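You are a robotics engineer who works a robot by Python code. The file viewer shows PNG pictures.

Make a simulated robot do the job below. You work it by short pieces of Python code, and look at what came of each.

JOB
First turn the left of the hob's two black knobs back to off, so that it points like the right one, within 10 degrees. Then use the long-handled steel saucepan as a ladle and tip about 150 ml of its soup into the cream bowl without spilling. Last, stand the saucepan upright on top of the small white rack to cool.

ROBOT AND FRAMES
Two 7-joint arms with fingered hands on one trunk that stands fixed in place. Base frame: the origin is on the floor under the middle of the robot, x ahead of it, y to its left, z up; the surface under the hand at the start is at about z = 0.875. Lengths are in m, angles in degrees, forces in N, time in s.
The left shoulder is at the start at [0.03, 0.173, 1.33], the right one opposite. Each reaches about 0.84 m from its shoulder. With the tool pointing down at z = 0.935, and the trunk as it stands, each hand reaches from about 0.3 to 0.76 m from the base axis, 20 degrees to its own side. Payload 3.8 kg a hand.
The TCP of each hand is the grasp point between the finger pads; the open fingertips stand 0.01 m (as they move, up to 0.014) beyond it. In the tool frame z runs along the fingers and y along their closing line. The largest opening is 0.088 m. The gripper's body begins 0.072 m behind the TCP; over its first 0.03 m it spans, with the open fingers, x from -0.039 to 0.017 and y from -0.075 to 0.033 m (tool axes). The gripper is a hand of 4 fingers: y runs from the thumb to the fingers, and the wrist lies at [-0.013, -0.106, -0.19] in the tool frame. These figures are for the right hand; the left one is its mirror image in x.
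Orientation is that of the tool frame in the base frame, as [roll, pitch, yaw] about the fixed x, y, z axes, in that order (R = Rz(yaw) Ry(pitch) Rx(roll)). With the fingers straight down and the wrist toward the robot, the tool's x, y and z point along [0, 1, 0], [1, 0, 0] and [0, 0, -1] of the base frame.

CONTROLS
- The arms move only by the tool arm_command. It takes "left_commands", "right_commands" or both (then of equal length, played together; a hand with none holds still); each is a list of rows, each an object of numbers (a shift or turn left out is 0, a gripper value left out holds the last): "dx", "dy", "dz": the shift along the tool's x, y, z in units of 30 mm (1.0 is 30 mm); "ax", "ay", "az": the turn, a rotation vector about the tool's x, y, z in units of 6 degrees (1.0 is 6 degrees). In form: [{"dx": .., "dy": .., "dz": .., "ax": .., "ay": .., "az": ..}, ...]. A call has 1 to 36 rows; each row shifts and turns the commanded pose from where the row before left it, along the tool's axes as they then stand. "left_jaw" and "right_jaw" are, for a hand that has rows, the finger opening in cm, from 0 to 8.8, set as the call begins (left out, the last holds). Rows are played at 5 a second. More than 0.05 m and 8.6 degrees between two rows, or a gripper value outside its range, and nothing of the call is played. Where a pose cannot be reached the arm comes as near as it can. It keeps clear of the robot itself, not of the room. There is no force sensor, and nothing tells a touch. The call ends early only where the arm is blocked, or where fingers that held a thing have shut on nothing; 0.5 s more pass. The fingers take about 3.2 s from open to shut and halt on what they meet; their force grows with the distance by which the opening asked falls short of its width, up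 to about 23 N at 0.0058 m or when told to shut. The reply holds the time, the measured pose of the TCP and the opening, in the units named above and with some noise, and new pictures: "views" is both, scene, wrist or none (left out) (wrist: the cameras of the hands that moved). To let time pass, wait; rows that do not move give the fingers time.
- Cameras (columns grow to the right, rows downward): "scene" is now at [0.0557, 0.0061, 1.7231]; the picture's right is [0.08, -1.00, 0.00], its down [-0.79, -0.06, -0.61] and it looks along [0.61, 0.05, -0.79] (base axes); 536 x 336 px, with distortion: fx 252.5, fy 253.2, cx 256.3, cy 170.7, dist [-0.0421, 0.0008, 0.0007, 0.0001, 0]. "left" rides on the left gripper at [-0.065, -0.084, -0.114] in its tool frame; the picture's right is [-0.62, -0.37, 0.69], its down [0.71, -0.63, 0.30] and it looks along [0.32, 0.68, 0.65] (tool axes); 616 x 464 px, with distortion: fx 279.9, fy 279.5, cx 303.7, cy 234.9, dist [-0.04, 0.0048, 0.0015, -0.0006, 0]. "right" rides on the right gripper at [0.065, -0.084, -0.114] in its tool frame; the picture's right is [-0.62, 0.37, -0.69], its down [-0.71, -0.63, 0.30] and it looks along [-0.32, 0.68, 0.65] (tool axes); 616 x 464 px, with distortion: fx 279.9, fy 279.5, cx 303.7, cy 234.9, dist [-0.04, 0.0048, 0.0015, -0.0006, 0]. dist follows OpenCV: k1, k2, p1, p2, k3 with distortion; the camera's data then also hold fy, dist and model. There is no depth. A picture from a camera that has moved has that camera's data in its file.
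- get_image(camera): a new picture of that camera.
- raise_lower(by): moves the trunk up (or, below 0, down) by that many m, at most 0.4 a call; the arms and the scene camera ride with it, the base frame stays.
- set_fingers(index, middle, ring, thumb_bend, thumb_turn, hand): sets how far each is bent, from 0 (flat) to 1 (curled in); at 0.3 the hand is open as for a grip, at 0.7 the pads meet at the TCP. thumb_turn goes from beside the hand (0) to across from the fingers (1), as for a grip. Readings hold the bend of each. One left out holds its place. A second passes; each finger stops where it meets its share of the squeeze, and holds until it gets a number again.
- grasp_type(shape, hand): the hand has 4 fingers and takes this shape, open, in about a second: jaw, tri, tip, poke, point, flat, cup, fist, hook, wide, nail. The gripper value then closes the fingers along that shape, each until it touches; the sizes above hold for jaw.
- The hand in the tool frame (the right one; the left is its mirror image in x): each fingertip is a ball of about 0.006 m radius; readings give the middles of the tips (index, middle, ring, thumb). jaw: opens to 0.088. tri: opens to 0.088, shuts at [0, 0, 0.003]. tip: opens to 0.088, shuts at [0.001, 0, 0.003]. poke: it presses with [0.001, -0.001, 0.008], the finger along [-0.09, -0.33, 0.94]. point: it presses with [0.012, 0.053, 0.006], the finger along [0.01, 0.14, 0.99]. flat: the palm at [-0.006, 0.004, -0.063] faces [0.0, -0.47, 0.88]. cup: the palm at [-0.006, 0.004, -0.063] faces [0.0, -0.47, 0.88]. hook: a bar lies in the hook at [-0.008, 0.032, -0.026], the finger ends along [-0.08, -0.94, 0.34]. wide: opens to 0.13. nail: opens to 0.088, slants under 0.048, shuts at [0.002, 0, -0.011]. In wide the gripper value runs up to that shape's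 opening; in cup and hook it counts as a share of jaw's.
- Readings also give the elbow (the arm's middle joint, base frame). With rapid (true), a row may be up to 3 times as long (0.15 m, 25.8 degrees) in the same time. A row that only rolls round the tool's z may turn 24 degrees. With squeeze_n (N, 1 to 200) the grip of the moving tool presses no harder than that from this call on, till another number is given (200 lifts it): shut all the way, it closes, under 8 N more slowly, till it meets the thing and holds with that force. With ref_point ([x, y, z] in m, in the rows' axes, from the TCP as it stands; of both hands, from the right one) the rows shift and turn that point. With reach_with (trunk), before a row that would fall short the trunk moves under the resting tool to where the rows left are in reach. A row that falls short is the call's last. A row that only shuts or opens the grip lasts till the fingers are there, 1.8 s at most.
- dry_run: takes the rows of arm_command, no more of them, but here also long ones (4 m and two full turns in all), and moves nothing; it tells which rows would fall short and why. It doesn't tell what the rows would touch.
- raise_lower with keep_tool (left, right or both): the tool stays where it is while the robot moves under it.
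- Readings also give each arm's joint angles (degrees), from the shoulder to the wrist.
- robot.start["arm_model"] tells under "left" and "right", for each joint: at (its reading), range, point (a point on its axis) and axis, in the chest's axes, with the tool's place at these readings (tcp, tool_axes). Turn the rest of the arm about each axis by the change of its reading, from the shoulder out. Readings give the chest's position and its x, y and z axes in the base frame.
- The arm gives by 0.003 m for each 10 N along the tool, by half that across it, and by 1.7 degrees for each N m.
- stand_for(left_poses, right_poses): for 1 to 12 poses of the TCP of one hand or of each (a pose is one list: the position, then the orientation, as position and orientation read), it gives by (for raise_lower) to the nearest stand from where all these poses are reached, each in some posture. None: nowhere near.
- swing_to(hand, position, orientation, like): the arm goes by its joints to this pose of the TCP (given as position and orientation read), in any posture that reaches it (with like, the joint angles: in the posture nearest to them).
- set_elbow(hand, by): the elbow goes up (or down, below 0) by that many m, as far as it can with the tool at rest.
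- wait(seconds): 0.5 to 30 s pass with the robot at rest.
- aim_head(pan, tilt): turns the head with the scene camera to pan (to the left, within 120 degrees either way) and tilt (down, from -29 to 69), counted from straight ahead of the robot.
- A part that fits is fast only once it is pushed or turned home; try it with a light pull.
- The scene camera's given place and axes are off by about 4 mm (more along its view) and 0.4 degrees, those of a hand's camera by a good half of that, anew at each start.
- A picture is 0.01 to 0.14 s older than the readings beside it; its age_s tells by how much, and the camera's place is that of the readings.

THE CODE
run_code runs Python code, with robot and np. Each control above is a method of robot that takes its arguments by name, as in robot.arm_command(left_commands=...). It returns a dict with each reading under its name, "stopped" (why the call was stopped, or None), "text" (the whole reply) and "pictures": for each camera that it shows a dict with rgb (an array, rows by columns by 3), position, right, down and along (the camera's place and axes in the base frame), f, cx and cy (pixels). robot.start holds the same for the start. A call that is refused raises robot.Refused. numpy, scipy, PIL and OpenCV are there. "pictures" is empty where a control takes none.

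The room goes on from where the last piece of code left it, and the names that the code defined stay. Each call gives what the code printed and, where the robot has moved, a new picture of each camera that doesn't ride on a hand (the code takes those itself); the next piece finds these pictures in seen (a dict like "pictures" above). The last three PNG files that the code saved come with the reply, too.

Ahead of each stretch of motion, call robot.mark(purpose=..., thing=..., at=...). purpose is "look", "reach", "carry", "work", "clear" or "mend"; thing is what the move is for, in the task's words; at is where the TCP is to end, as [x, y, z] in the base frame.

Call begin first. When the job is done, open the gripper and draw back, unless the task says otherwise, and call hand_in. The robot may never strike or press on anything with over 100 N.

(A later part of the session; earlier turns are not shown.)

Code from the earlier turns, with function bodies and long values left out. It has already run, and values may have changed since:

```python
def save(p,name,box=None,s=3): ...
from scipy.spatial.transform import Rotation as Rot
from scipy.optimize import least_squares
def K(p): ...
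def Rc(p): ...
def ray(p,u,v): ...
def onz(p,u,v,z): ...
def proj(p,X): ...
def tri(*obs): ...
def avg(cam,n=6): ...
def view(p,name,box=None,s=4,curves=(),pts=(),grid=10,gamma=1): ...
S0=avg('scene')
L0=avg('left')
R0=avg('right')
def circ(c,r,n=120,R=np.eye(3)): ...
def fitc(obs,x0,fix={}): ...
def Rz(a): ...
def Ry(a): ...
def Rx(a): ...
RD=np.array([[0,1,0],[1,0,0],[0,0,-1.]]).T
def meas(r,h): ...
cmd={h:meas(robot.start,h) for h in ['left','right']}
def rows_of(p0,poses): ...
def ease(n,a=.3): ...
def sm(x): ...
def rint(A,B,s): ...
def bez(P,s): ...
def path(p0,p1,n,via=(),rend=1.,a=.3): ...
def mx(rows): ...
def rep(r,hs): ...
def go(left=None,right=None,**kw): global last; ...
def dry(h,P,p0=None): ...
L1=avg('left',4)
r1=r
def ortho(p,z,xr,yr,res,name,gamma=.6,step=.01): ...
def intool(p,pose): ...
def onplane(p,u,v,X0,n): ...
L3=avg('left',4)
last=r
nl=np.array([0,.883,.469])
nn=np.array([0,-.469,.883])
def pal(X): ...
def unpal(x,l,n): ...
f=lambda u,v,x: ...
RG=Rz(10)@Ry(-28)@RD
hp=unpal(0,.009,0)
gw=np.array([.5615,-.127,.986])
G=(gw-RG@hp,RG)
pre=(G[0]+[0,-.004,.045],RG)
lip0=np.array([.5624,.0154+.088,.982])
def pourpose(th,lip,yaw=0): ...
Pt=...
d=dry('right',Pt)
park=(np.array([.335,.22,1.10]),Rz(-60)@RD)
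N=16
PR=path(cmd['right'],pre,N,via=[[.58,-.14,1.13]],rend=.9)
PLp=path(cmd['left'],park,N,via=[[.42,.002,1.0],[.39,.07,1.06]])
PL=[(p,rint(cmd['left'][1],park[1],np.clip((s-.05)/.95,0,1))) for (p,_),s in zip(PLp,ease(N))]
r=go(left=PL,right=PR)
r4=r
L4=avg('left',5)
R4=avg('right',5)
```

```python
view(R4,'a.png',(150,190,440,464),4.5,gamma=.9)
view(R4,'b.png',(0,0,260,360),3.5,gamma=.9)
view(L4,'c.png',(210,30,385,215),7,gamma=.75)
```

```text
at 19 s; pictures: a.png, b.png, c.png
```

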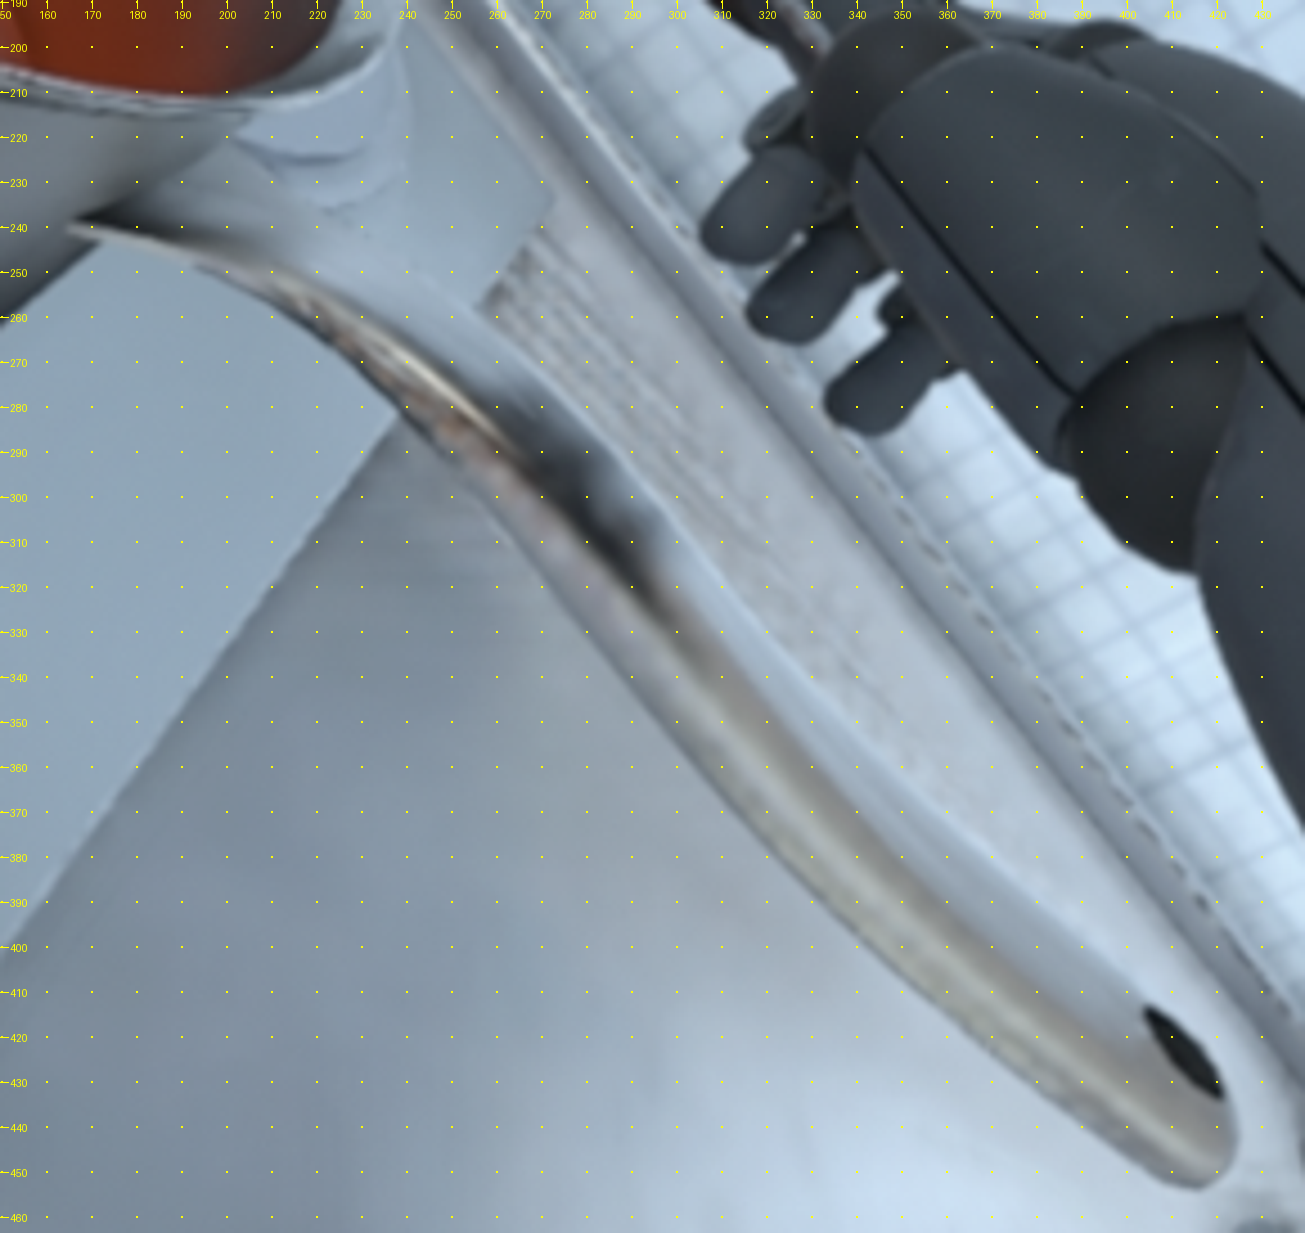

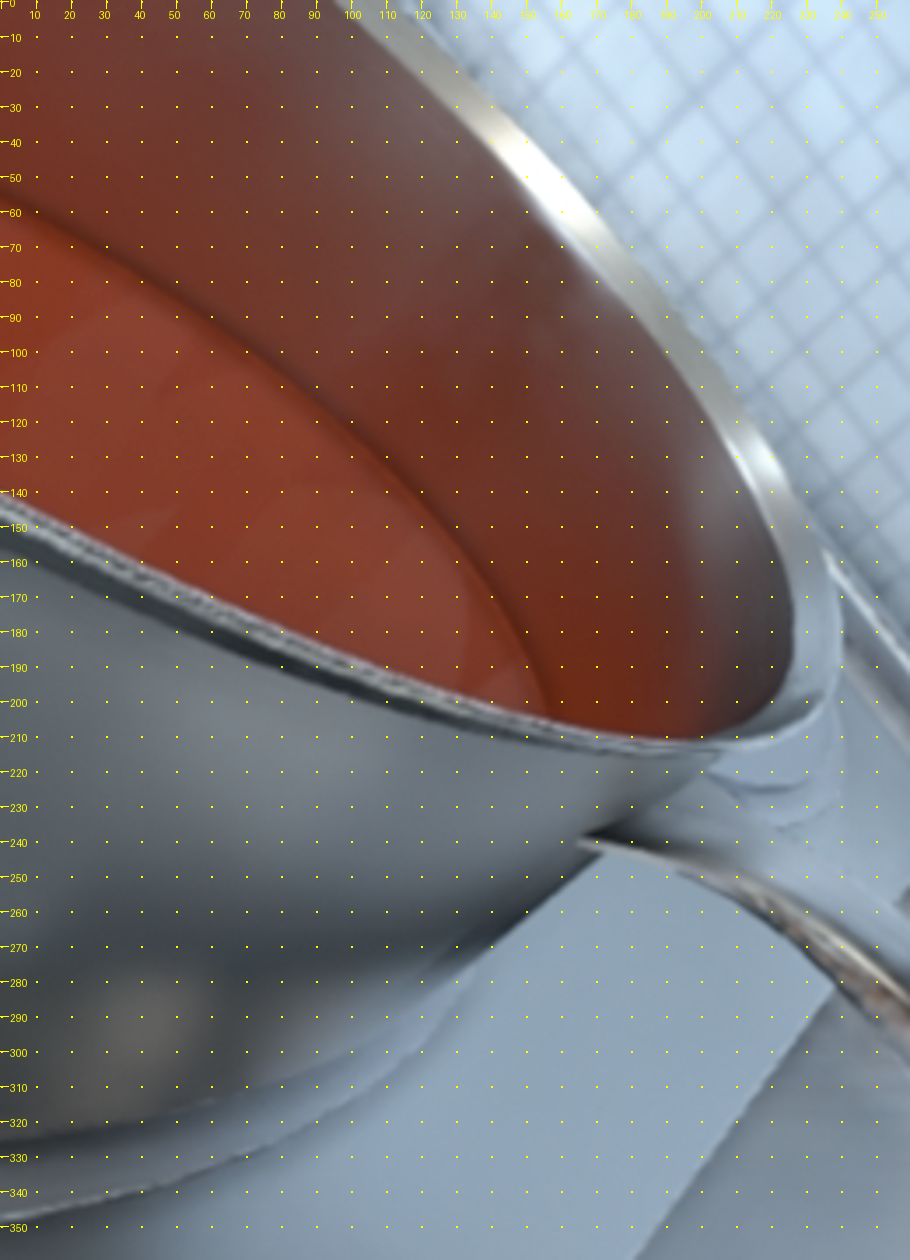

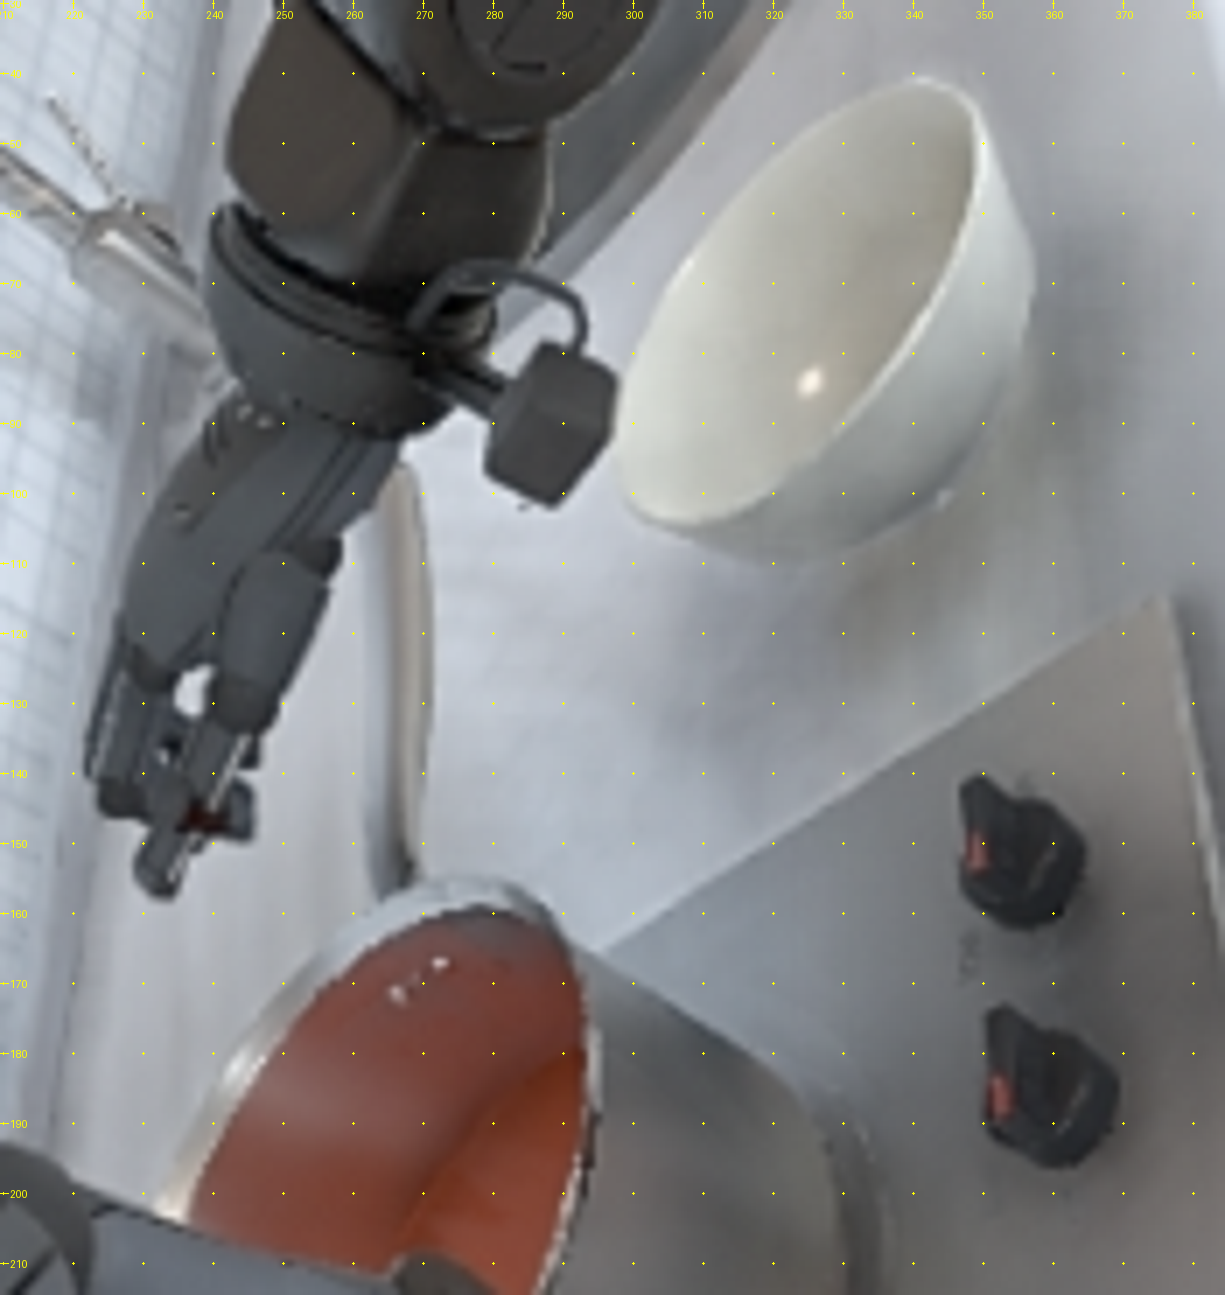

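```python
def adj(p,e):
    q=dict(p);M=Rc(p);q['position']=np.array(p['position'])+M.T@e[:3]
    M=Rot.from_rotvec(e[3:]).as_matrix().T@M
    U,_,Vt=np.linalg.svd(M);M=U@Vt
    q['right'],q['down'],q['along']=M;return q
def dcurve(p,C,uvs):
    A=proj(p,C);a=A[:-1];d=A[1:]-a;out=[]
    ok=((C[:-1]-p['position'])@p['along'])/np.linalg.norm(C[:-1]-p['position'],axis=1)>.45
    for q in uvs:
        q=np.array(q,float);t=np.clip(((q-a)*d).sum(1)/((d*d).sum(1)+1e-12),0,1);e=q-a-t[:,None]*d;n=np.hypot(*e.T)+1e3*~ok;i=n.argmin()
        out.append(n[i]*np.sign(d[i,0]*e[i,1]-d[i,1]*e[i,0]))
    return np.array(out)
pics=dict(S0=S0,L0=L0,R0=R0,L1=L1,L3=L3,L4=L4,R4=R4)
cobs={'rim':dict(L0=[(461.5,155),(470.5,124.3),(490.3,102),(520,84.5),(560,75.1),(590,77.5),(610,86.5),(490,189.5),(520,194.8),(560,187.5),(590,173.5),(610,157.5)],
  R0=[(10,101),(70,116.5),(90,130.5),(104.5,147),(113,170),(50,220),(20,218.3),(0,213.5)],S0=[(240.8,186),(265,166.1),(289.9,186),(265,207)],
  L1=[(215,348),(219,366),(223,390),(225.3,420),(225.5,450)],
  L3=[(204,29),(209,45),(206,67),(201,100),(192,132),(183,162),(172,198),(189,48),(178,70),(165,100),(148,152),(139,195)],
  L4=[(275,155.3),(286,159),(293,175),(292.5,195),(287,212),(262,160.5),(243,180),(233,199)],
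  R4=[(10,148),(50,168.5),(100,190),(150,205.5),(200,211.5),(230,202.5),(238.5,180),(226,141),(200,99),(170,61),(140,28)]),
 'red':dict(L0=[(465.3,152),(500,100),(530,86),(560,81),(590,85),(610,96)],R0=[(10,106),(40,109),(70,120),(90,134.5),(105,155),(109,173)],
  L3=[(207,41.5),(197,52),(187,70),(171,108),(157,150),(146,200)],R4=[(100,3),(140,42),(180,87),(210,130),(225,168),(225,190)]),
 'soup':dict(L0=[(477.5,168),(483,149),(500,131),(520,119.5),(550,111),(580,111.5),(600,121),(612,134)],
  R0=[(0,135),(20,133),(40,135),(60,141),(74,148.5),(90,162),(98,177),(100,190)],S0=[(265,177.7)],L1=[(208,358),(200,382),(194.5,410),(192,445)],
  L4=[(290,181),(280,188),(270,201)],R4=[(5,57.5),(40,78),(80,105.5),(110,131),(135,160),(150,185),(156,200)]),
 'base':dict(L0=[(490,199),(510,211),(535,215.5),(560,212.5),(590,199),(610,179)],R0=[(0,231.5),(15,235.5),(35,237.5),(55,235),(70,229)],
  L1=[(319,358),(329,382),(336,410),(339.5,445)],L3=[(323.5,130),(325.5,150),(324,175),(317,205)],R4=[(5,324),(40,319),(80,308)]),
 'bowl':dict(R0=[(61.5,362),(66.5,342),(80.4,323.1),(100.3,310),(123,305.3),(145,309.6),(159.6,322),(166.1,345),(160.5,368),(149.6,383.6),(130,397.4),(105,404),(82,399.5),(67.5,386)],
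  S0=[(320.6,224),(324.2,214.5),(330,210.1),(338,208.5),(350,212.3),(357.8,219.7),(361.9,231),(357.8,241.1)],
  L1=[(254,106.5),(263,125),(260.5,150),(250,174),(235,192),(203.5,185),(208,163),(220,139),(238,116)],
  L4=[(341,41),(349.3,52),(347,67),(338,82),(320,99),(307,104),(297.6,92),(301,77),(311,60),(326,46.5)])}
pobs={'plate':dict(L0=(449,120),R0=(132.5,136.5)),'hobBR':dict(L0=(462,50.7),R0=(213,167),S0=(299.5,143.5),R4=(273,233.5),L3=(259.5,9.7)),
 'hole':dict(S0=(335.3,189.5),R0=(174.7,279.5),R4=(413,423.3)),'rackBR':dict(L0=(369,158),S0=(225.7,141),R0=(53,10)),'rackFR':dict(L0=(451.5,227.7),S0=(216.7,183.7)),
 'hobFL':dict(L0=(577,322),S0=(219.5,243),L4=(403,277.5)),'hobFR':dict(L1=(338,180.5),S0=(303.5,249.5),L4=(376,114.8))}
names=list(pics);pn=list(pobs)
X0=np.r_[np.zeros(18+6*len(names)),.5624,.0154,.983,.088,.978,.082,.912,.081,.896,.08,.449,-.248,.937,.068,np.concatenate([tri(*[(pics[k],*v) for k,v in pobs[n].items()])[0] for n in pn])]
tipsL1=meas(r1,'left')[0]+np.array(r1['left_fingertips'])@meas(r1,'left')[1].T
tipsR4=meas(r4,'right')[0]+np.array(r4['right_fingertips'])@meas(r4,'right')[1].T
def unpack(x):
    m={'S':x[:6],'L':x[6:12],'R':x[12:18]};o=18
    C={n:adj(pics[n],m[n[0]]+x[o+6*i:o+6*i+6]) for i,n in enumerate(names)};o+=6*len(names)
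    g=x[o:o+14];cs={k:(np.r_[g[:2],g[2+2*i]],g[3+2*i]) for i,k in enumerate(['rim','red','soup','base'])};cs['bowl']=(g[10:13],g[13])
    return m,C,cs,dict(zip(pn,x[o+14:].reshape(-1,3)))
def resb(x):
    m,C,cs,Pp=unpack(x);out=[]
    for k,ob in cobs.items():
        c=circ(*cs[k],200)
        for n,uv in ob.items(): out.append(dcurve(C[n],c,uv)/(.7 if k!='bowl' else 1.))
    for k,ob in pobs.items():
        for n,uv in ob.items(): out.append((proj(C[n],Pp[k])[0]-uv)/.5)
    out.append((proj(C['L1'],tipsL1[[0,1]])-[[312.5,254],[298.3,270]]).ravel()/2)
    out.append((proj(C['R4'],tipsR4[:3])-[[315.5,238.3],[325.5,256.3],[343,277]]).ravel()/2)
    out.append([(Pp['rackBR'][2]-Pp['rackFR'][2])/.0005,(Pp['hobBR'][2]-Pp['hobFL'][2])/.001,(Pp['hobBR'][2]-Pp['hobFR'][2])/.001])
    s=np.r_[[.003]*3,[.005]*3];out+= [m['S']/s,m['L']/(.6*s),m['R']/(.6*s),x[18:18+6*len(names)]/np.tile(np.r_[[.0008]*3,[.002]*3],len(names))]
    return np.concatenate(out)
sol=least_squares(resb,X0,x_scale=.001,loss='soft_l1',max_nfev=30)
mnt,CC,cs,Pp=unpack(sol.x);print(np.sqrt(np.mean(sol.fun**2)));print(mnt);print(cs);print(Pp)
for nm,pts,x in [('top',[(240,251),(255,260),(275,278),(295,300),(310,321),(330,344),(350,364),(380,390),(405,409)],.565),('bot',[(200,251),(220,263.5),(238,281),(258,305),(280,332),(300,356),(330,388),(360,415),(390,438),(410,452)],.5565)]:
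    print(nm);print(np.array([onplane(CC['R4'],u,v,[x,0,0],[1,0,0]) for u,v in pts]))
```

```text
0.6537013339501173
{'S': array([-0.0001,  0.0008,  0.0041, -0.    ,  0.0005, -0.0003]), 'L': array([ 0.0018, -0.0016,  0.0003, -0.0039, -0.0019,  0.0022]), 'R': array([ 0.0005, -0.0005, -0.0005, -0.0017,  0.0009, -0.0054])}
{'rim': (array([0.5653, 0.0153, 0.9815]), np.float64(0.08820062848879526)), 'red': (array([0.5653, 0.0153, 0.9758]), np.float64(0.08400432647995876)), 'soup': (array([0.5653, 0.0153, 0.9111]), np.float64(0.0830861869770336)), 'base': (array([0.5653, 0.0153, 0.8891]), np.float64(0.08284857924002245)), 'bowl': (array([ 0.4498, -0.249 ,  0.9349]), np.float64(0.067594393153709))}
{'plate': array([0.7631, 0.0154, 0.8916]), 'hobBR': array([ 0.8788, -0.1282,  0.8801]), 'hole': array([ 0.5641, -0.2292,  0.9876]), 'rackBR': array([0.7199, 0.1743, 1.0322]), 'rackFR': array([0.5215, 0.1745, 1.0322]), 'hobFL': array([0.3811, 0.158 , 0.8805]), 'hobFR': array([ 0.3815, -0.1272,  0.8795])}
top
[[ 0.565  -0.0941  0.9737]
 [ 0.565  -0.102   0.9769]
 [ 0.565  -0.1151  0.979 ]
 [ 0.565  -0.1303  0.9798]
 [ 0.565  -0.1442  0.9788]
 [ 0.565  -0.1611  0.9792]
 [ 0.565  -0.1771  0.9807]
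 [ 0.565  -0.2002  0.9846]
 [ 0.565  -0.2188  0.9889]]
bot
[[ 0.5565 -0.0824  0.9624]
 [ 0.5565 -0.0925  0.9662]
 [ 0.5565 -0.1042  0.9674]
 [ 0.5565 -0.1193  0.9672]
 [ 0.5565 -0.137   0.9667]
 [ 0.5565 -0.1535  0.9664]
 [ 0.5565 -0.1779  0.9673]
 [ 0.5565 -0.2011  0.9703]
 [ 0.5565 -0.2232  0.9749]
 [ 0.5565 -0.2378  0.9786]]
at 19 s; pictures: none, as the robot has not moved
```

```python
def cal(p,c): return adj(p,mnt[c])
sil={'R4':([(240,251),(255,260),(275,278),(295,300),(310,321),(330,344),(350,364),(380,390),(405,409)],[(200,251),(220,263.5),(238,281),(258,305),(280,332),(300,356),(330,388),(360,415),(390,438)]),
 'R0':([(103,213.5),(115,222),(131,233),(150,248.5),(165,261.5),(178,273)],[(93,221),(105,232),(118,244.5),(135,259),(150,271.5),(168,285.5)]),
 'L4':([(263,157),(261.5,148),(261.5,135),(261.5,120),(260.5,106)],[(269,155),(270,143),(271.3,130),(271.3,115),(270,100)])}
for y in (-.10,-.12,-.14,-.16,-.19):
    lines=[]
    for n,sides in sil.items():
        for s in sides:
            A=np.array([onplane(CC[n],u,v,[.5647,0,0],[1,0,0]) if n=='R4' else onz(CC[n],u,v,.972) for u,v in s]);A=A[np.argsort(A[:,1])]
            q=np.array([np.interp(y,A[:,1],A[:,0]),np.interp(y,A[:,1],A[:,2])]);d=q-CC[n]['position'][[0,2]];d/=np.linalg.norm(d)
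            lines.append((q,np.array([-d[1],d[0]])))
    s=least_squares(lambda x:[abs((q-x[:2])@n)-np.hypot(x[2]*n[0],x[3]*n[1]) for q,n in lines],[.5647,.972,.01,.006])
    print(y,s.x,np.round(s.fun*1e3,1))
RG=Rx(6)@Rz(10)@Ry(-28)@RD
gw=np.array([.5645,-.127,.9825])
G=(gw-RG@hp,RG);print(G[0])
tp=G[0]+np.array(last['right_fingertips'])@RG.T;print(tp,np.hypot(*(tp[:,:2]-cs['rim'][0][:2]).T))
```

```text
-0.1 [0.5657 0.9687 0.0098 0.0041] [ 0.6  0.2  0.2  0.1 -0.8 -0.3]
-0.12 [0.5661 0.9702 0.0115 0.0056] [ 0.7 -0.2  0.3  0.  -0.9  0.1]
-0.14 [0.5672 0.9695 0.0131 0.0052] [ 0.4 -0.2  0.2 -0.  -0.5  0.2]
-0.16 [0.5679 0.9694 0.0136 0.0053] [ 0.1  0.1  0.   0.  -0.1 -0.1]
-0.19 [0.5673 0.9721 0.0134 0.0068] [ 0.7  0.1  0.3  0.1 -1.  -0.2]
[ 0.5813 -0.118   0.9256]
[[ 0.5977 -0.1108  0.9519]
 [ 0.6058 -0.1252  0.948 ]
 [ 0.6024 -0.1413  0.9474]
 [ 0.5927 -0.0789  0.9798]] [0.1301 0.1462 0.1609 0.0981]
at 19 s; pictures: none, as the robot has not moved
```

```python
cmd['right']=meas(last,'right')
gw=np.array([.566,-.127,.9805]);G=(gw-RG@hp,RG)
r=go(right=path(cmd['right'],G,7,rend=.7));r5=r
L5=cal(avg('left',3),'L');R5=cal(avg('right',3),'R')
cv=[circ(*cs[k]) for k in ('rim','base')]
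view(L5,'a.png',(225,70,335,200),9,gamma=.6,curves=cv)
view(R5,'b.png',None,2,gamma=.7,grid=50,curves=cv)
```

```text
t 20.6 stopped None
right [ 0.5817 -0.1179  0.9243] [151.2, -5.9, 100.0] err mm [-1.1  0.1  0.7] deg [-0.1  0.2 -0. ] w 0.0398 hook [0.59, 0.53, 0.58, 0.73, 0.14] 
 tips [[0.007, 0.0277, -0.014], [-0.009, 0.0314, -0.0094], [-0.0242, 0.0265, -0.0132], [0.0419, 0.0401, -0.0351]] 
 q [-18.1, 92.7, -39.4, 94.1, -5.1, -66.5, 28.6] elbow [0.3427, -0.0843, 1.3179]
at 21 s; pictures: scene, a.png, b.png
```

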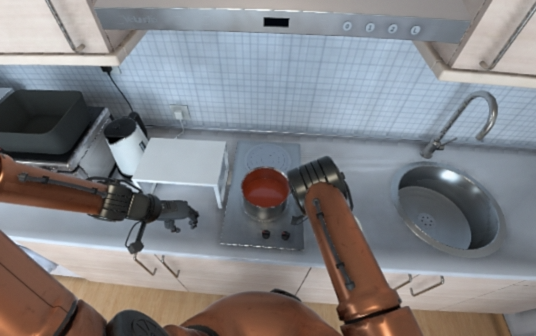

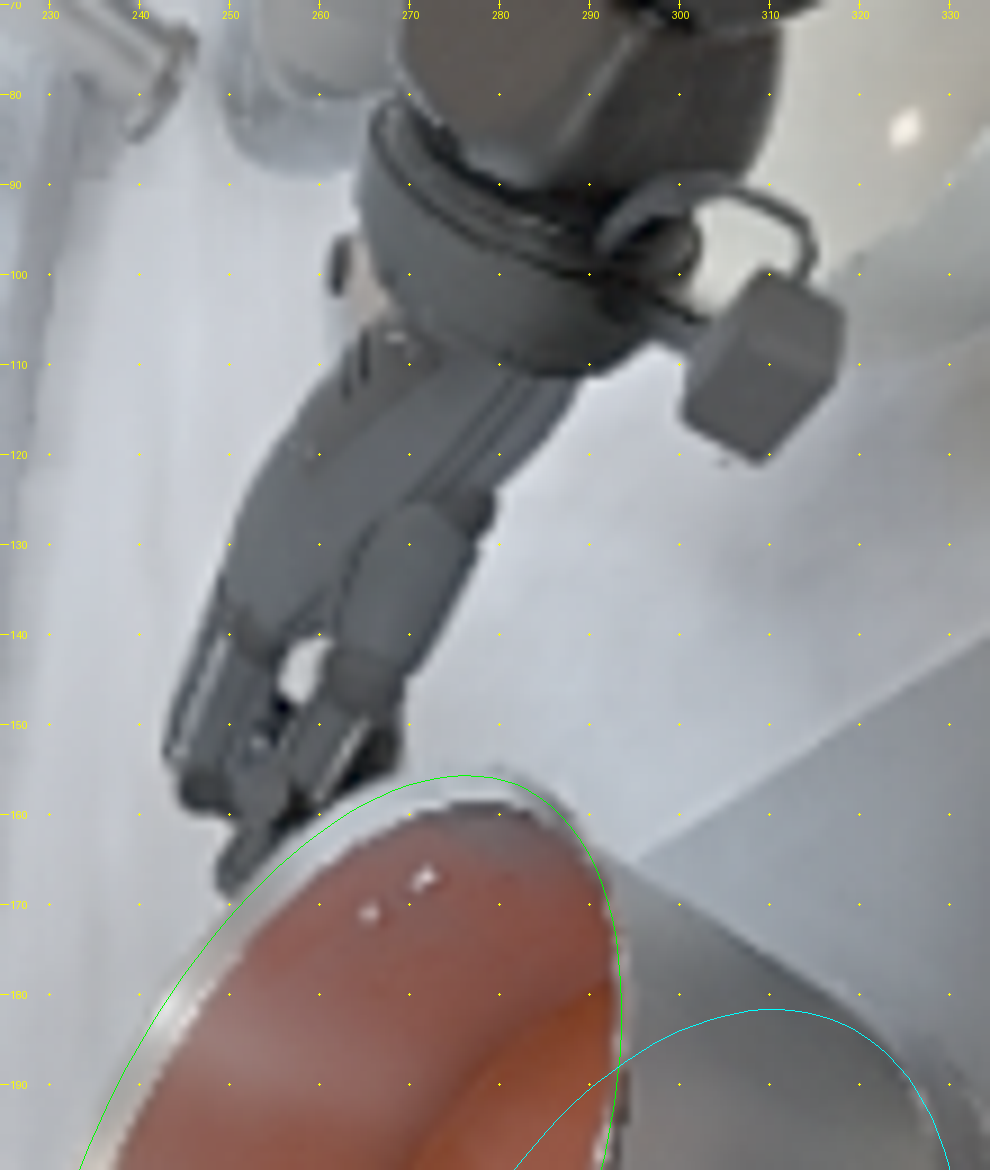

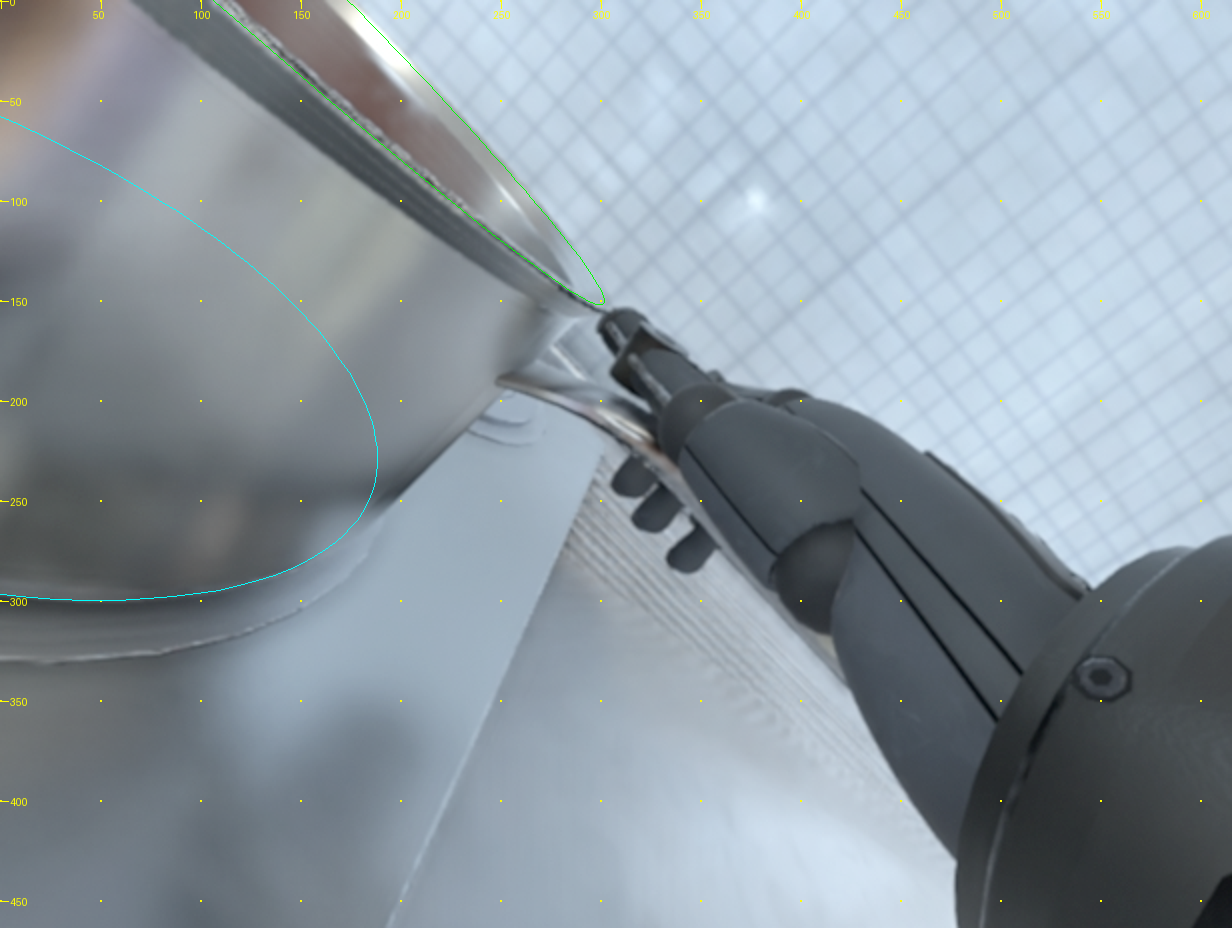

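```python
r=go(right=[cmd['right']]*4,right_jaw=0,squeeze_n=200);r6=r
print([pal(t) for t in r['right_fingertips']])
L6=cal(avg('left',3),'L');R6=cal(avg('right',3),'R')
view(L6,'a.png',(225,70,335,200),9,gamma=.6,curves=cv)
view(R6,'b.png',None,2,gamma=.7,grid=50,curves=cv)
view(R6,'c.png',(240,130,450,350),5,gamma=.6)
print(r['text'])
```

```text
t 23.4 stopped None
right [ 0.5819 -0.1182  0.9219] [151.0, -6.3, 100.1] err mm [-0.9 -0.2 -1.7] deg [0.4 0.1 0.1] w 0.0003 hook [0.96, 0.98, 0.96, 0.76, 0.12] 
 tips [[0.0061, 0.0001, -0.0452], [-0.0089, 0.0001, -0.046], [-0.0237, -0.0009, -0.047], [0.0414, 0.0404, -0.0366]] 
 q [-17.7, 92.9, -39.2, 93.8, -5.5, -66.9, 28.9] elbow [0.3399, -0.0884, 1.3163]
[array([ 6.1,  4.9, 17.5]), array([-8.9,  4.5, 16.8]), array([-23.7,   3.2,  16.4]), array([41.4, 44.5,  6.2])]
time: 23.4
left_position: [0.3346, 0.2203, 1.1004]
left_orientation: [-179.9, -0.2, 30.3]
left_grip_width: 0.0247
left_shape: tri
left_bend: [0.59, 0.59, 0.95, 0.58, 1.0]
left_fingertips: [[-0.0064, 0.0183, 0.0026], [0.0073, 0.0175, 0.0026], [0.0207, -0.0058, -0.0467], [0.0002, -0.0191, 0.002]]
left_joint angles: [49.6, 26.0, 22.4, 135.7, -135.7, -14.4, 44.3]
left_elbow: [0.152, 0.3832, 1.548]
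right_position: [0.5819, -0.1182, 0.9219]
right_orientation: [151.0, -6.3, 100.1]
right_grip_width: 0.0003
right_shape: hook
right_bend: [0.96, 0.98, 0.96, 0.76, 0.12]
right_fingertips: [[0.0061, 0.0001, -0.0452], [-0.0089, 0.0001, -0.046], [-0.0237, -0.0009, -0.047], [0.0414, 0.0404, -0.0366]]
right_joint angles: [-17.7, 92.9, -39.2, 93.8, -5.5, -66.9, 28.9]
right_elbow: [0.3399, -0.0884, 1.3163]
right joints allow a turn about the tool's z of: [360.0, -270.0]
trunk travel left (down, up): [-0.337, 0.253]
chest position: [0.001, 0.0004, 1.3303]
chest axes: [[1.0, 0.0001, -0.0004], [-0.0001, 1.0, -0.0001], [0.0004, 0.0001, 1.0]]
head pan, tilt: [4.6, 52.2]
at 23 s; pictures: scene, a.png, b.png, c.png
```

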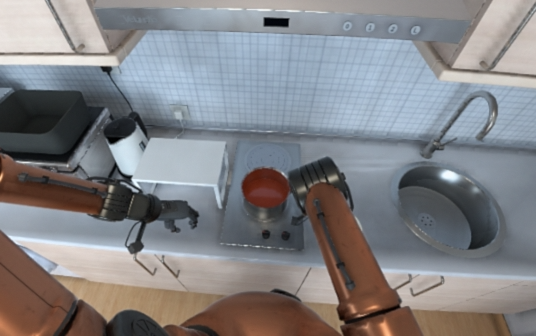

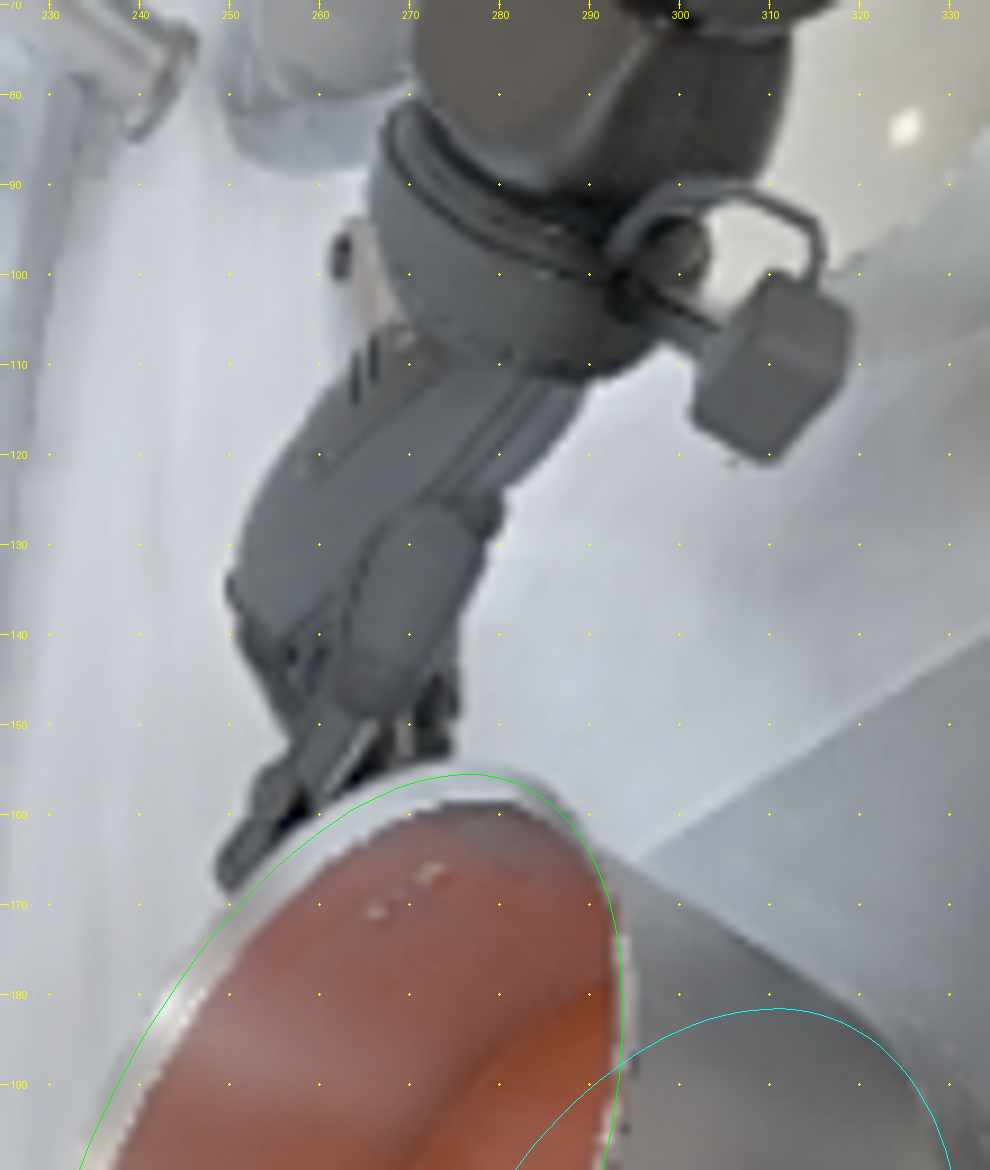

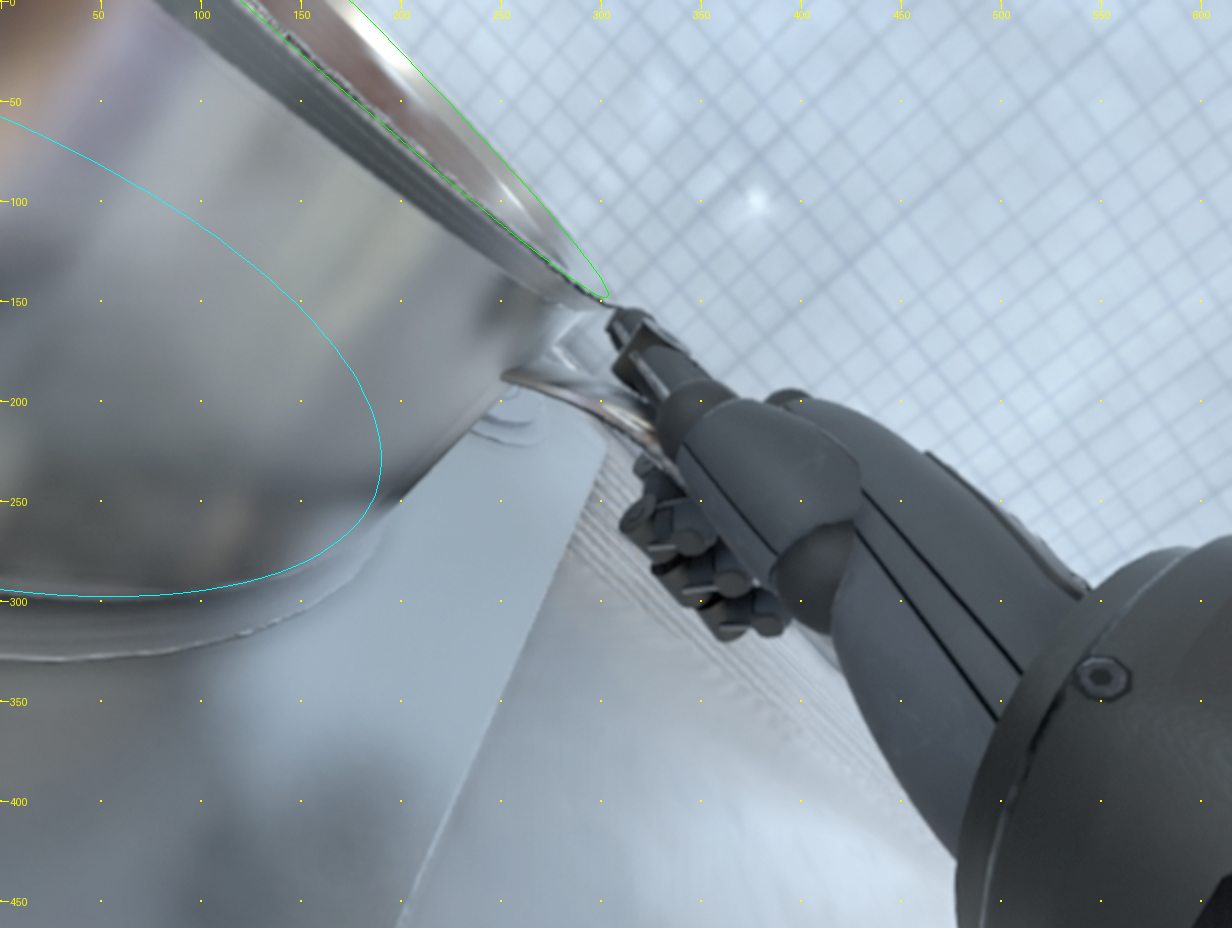

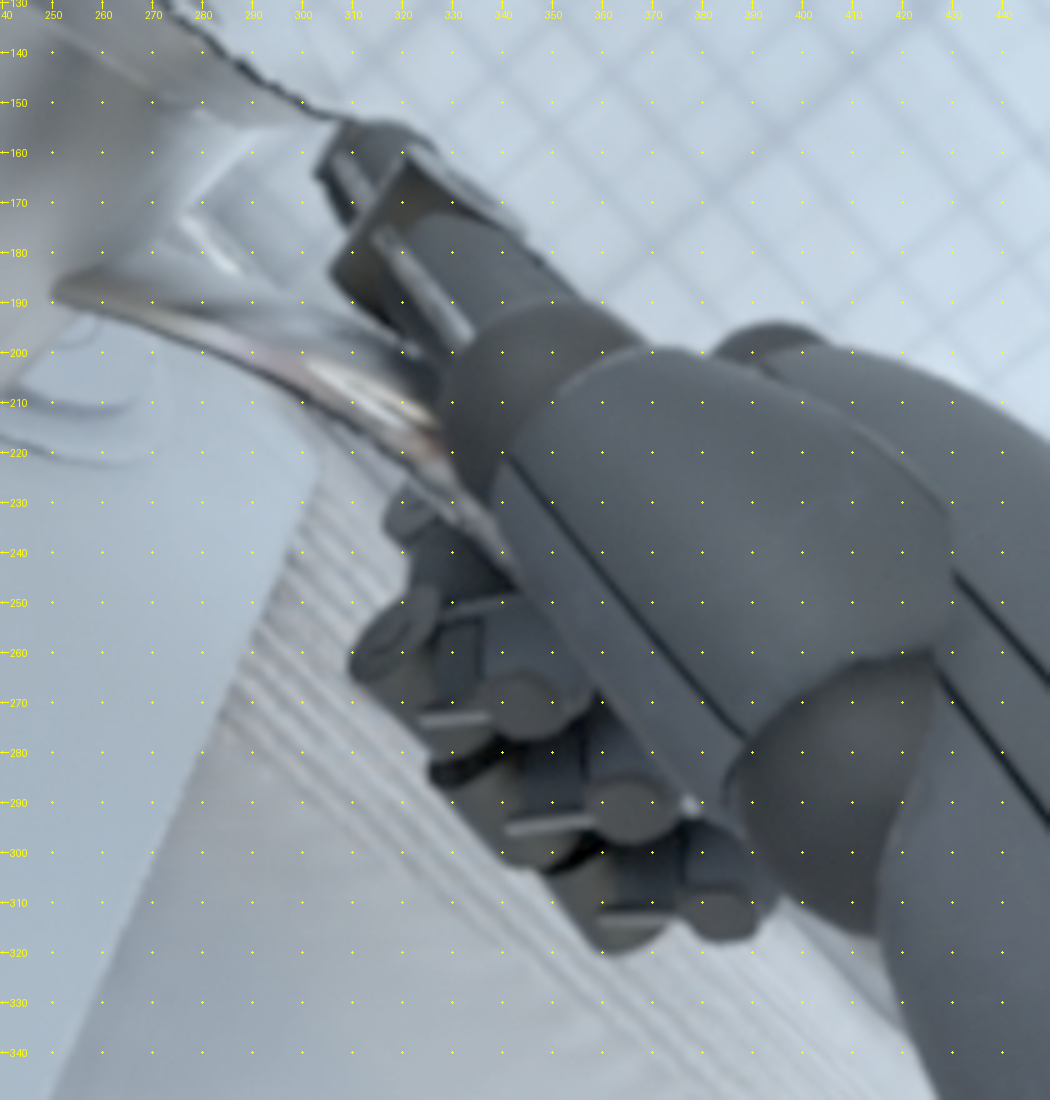

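```python
robot.mark(purpose='carry',thing='long-handled steel saucepan',at=[.47,-.45,1.09])
r=go(right=path(cmd['right'],(G[0]+[0,0,.04],RG),8,a=.4));r7=r
print([pal(t) for t in r['right_fingertips']])
L7=cal(avg('left',3),'L');R7=cal(avg('right',3),'R')
cv2=[c+[0,0,.04] for c in cv]
view(L7,'a.png',(200,50,360,270),5,gamma=.6,curves=cv2)
view(R7,'b.png',None,2,gamma=.7,grid=50,curves=cv2)
```

```text
t 26.1 stopped None
right [ 0.5809 -0.1178  0.963 ] [151.1, -5.3, 99.9] err mm [-1.9  0.2 -0.6] deg [-0.6  0.  -0.1] w 0.0001 hook [0.98, 1.0, 1.0, 0.76, 0.13] 
 tips [[0.0059, -0.0034, -0.0475], [-0.0091, -0.0036, -0.0504], [-0.0238, -0.004, -0.0548], [0.0411, 0.041, -0.0347]] 
 q [-22.0, 87.1, -41.0, 101.0, -6.2, -66.7, 29.7] elbow [0.3387, -0.0779, 1.3552]
[array([ 5.9,  0.7, 17.2]), array([-9.1, -0.8, 14.7]), array([-23.8,  -3.2,  11. ]), array([41.1, 45.9,  7.6])]
at 26 s; pictures: scene, a.png, b.png
```

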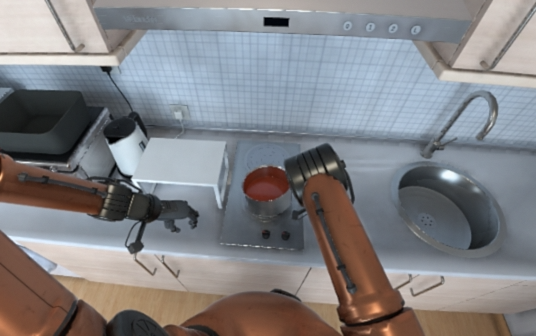

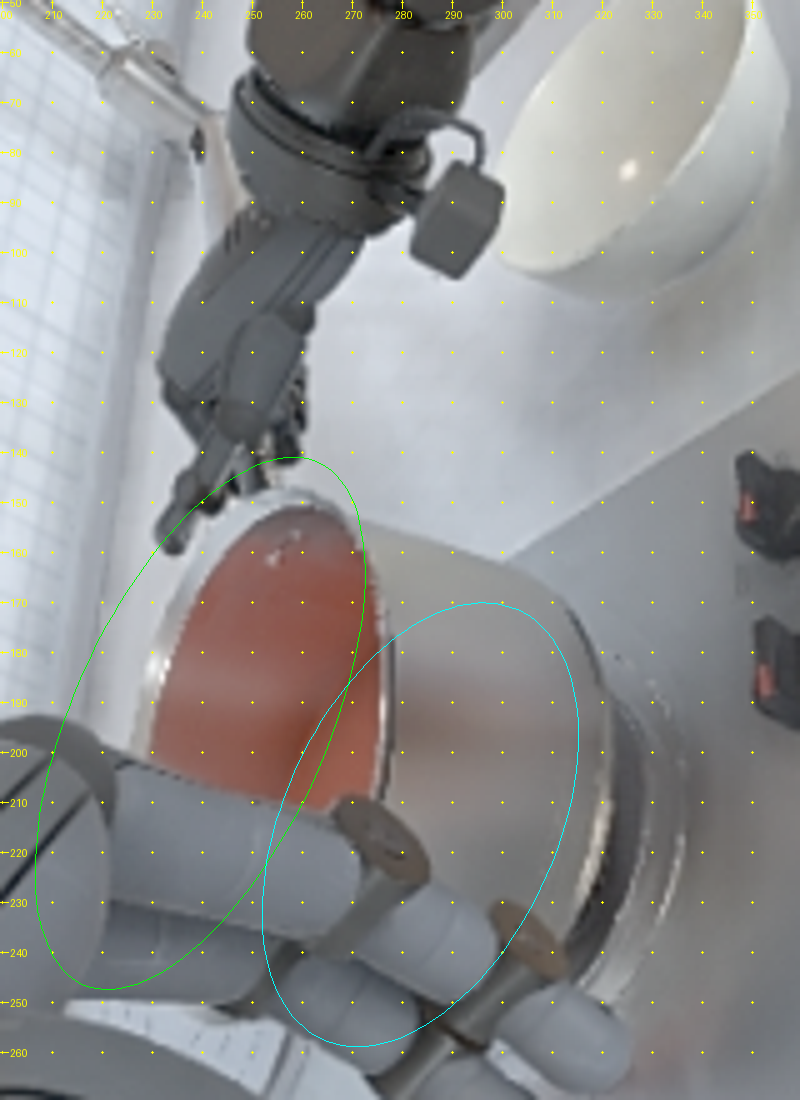

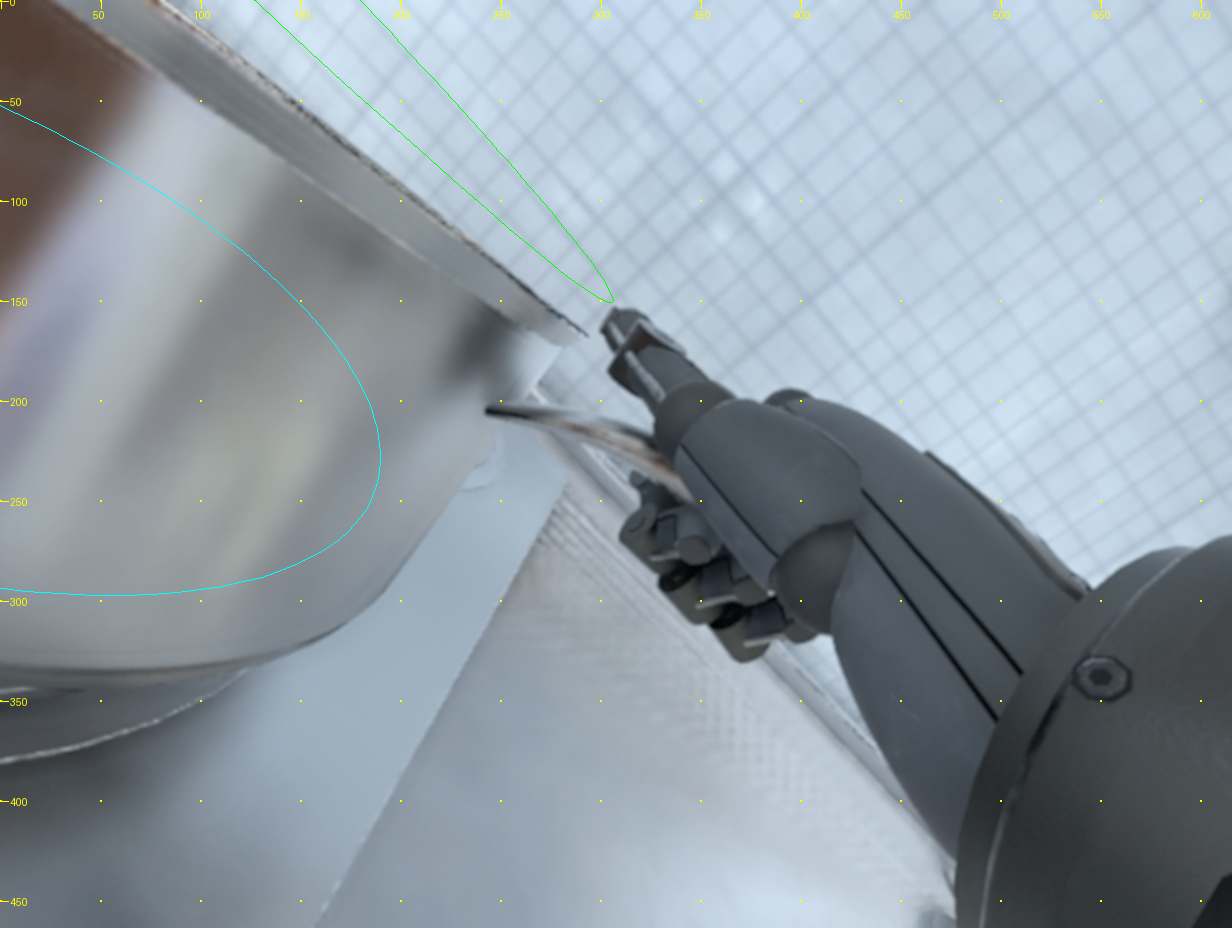

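```python
S7=cal(avg('scene',4),'S')
def pancurves(c,Q,n=200):
    return {k:circ(np.array(c)+Q@[0,0,dz],r,n,Q) for k,(dz,r) in dict(rim=(0,.0882),red=(-.0057,.084),base=(-.0895,.0815)).items()}
def panQ(x): return Rx(-x[3])@Ry(x[4])
def fitpan(obs,x0):
    def res(x):
        C=pancurves(x[:3],panQ(x));return np.concatenate([dcurve(p,C[k],uv)*w for p,k,uv,w in obs])
    s=least_squares(res,x0,x_scale=[.001]*3+[1,1],loss='soft_l1');return s.x,np.round(s.fun,1)
x7,e=fitpan([(L7,'rim',[(258,147.5),(270,155),(276,175),(277,200),(245,153.5),(234,173),(227,196)],1),(R7,'rim',[(100,17),(150,52),(200,89.5),(250,129),(280,154),(293,167)],.5),(R7,'base',[(20,334),(80,334),(130,329),(170,313)],.2)],[.565,.015,1.,10,0]);print(x7,e)
C=pancurves(x7[:3],panQ(x7));print(C['base'][:,2].min())
view(L7,'a.png',(200,50,360,270),5,gamma=.6,curves=C.values())
view(R7,'b.png',None,2,gamma=.7,grid=50,curves=C.values())
view(S7,'c.png',(230,150,320,245),10,gamma=.7,curves=C.values())
```

```text
[ 0.5746  0.014   0.9924 12.6929  9.0437] [-0.5  1.1  0.2  0.2 -1.1 -1.6 -0.1  0.6 -0.3 -0.4 -0.3 -0.2 -1.6 -0.8 -0.6  0.   0. ]
0.8843483581093177
at 26 s; pictures: a.png, b.png, c.png
```

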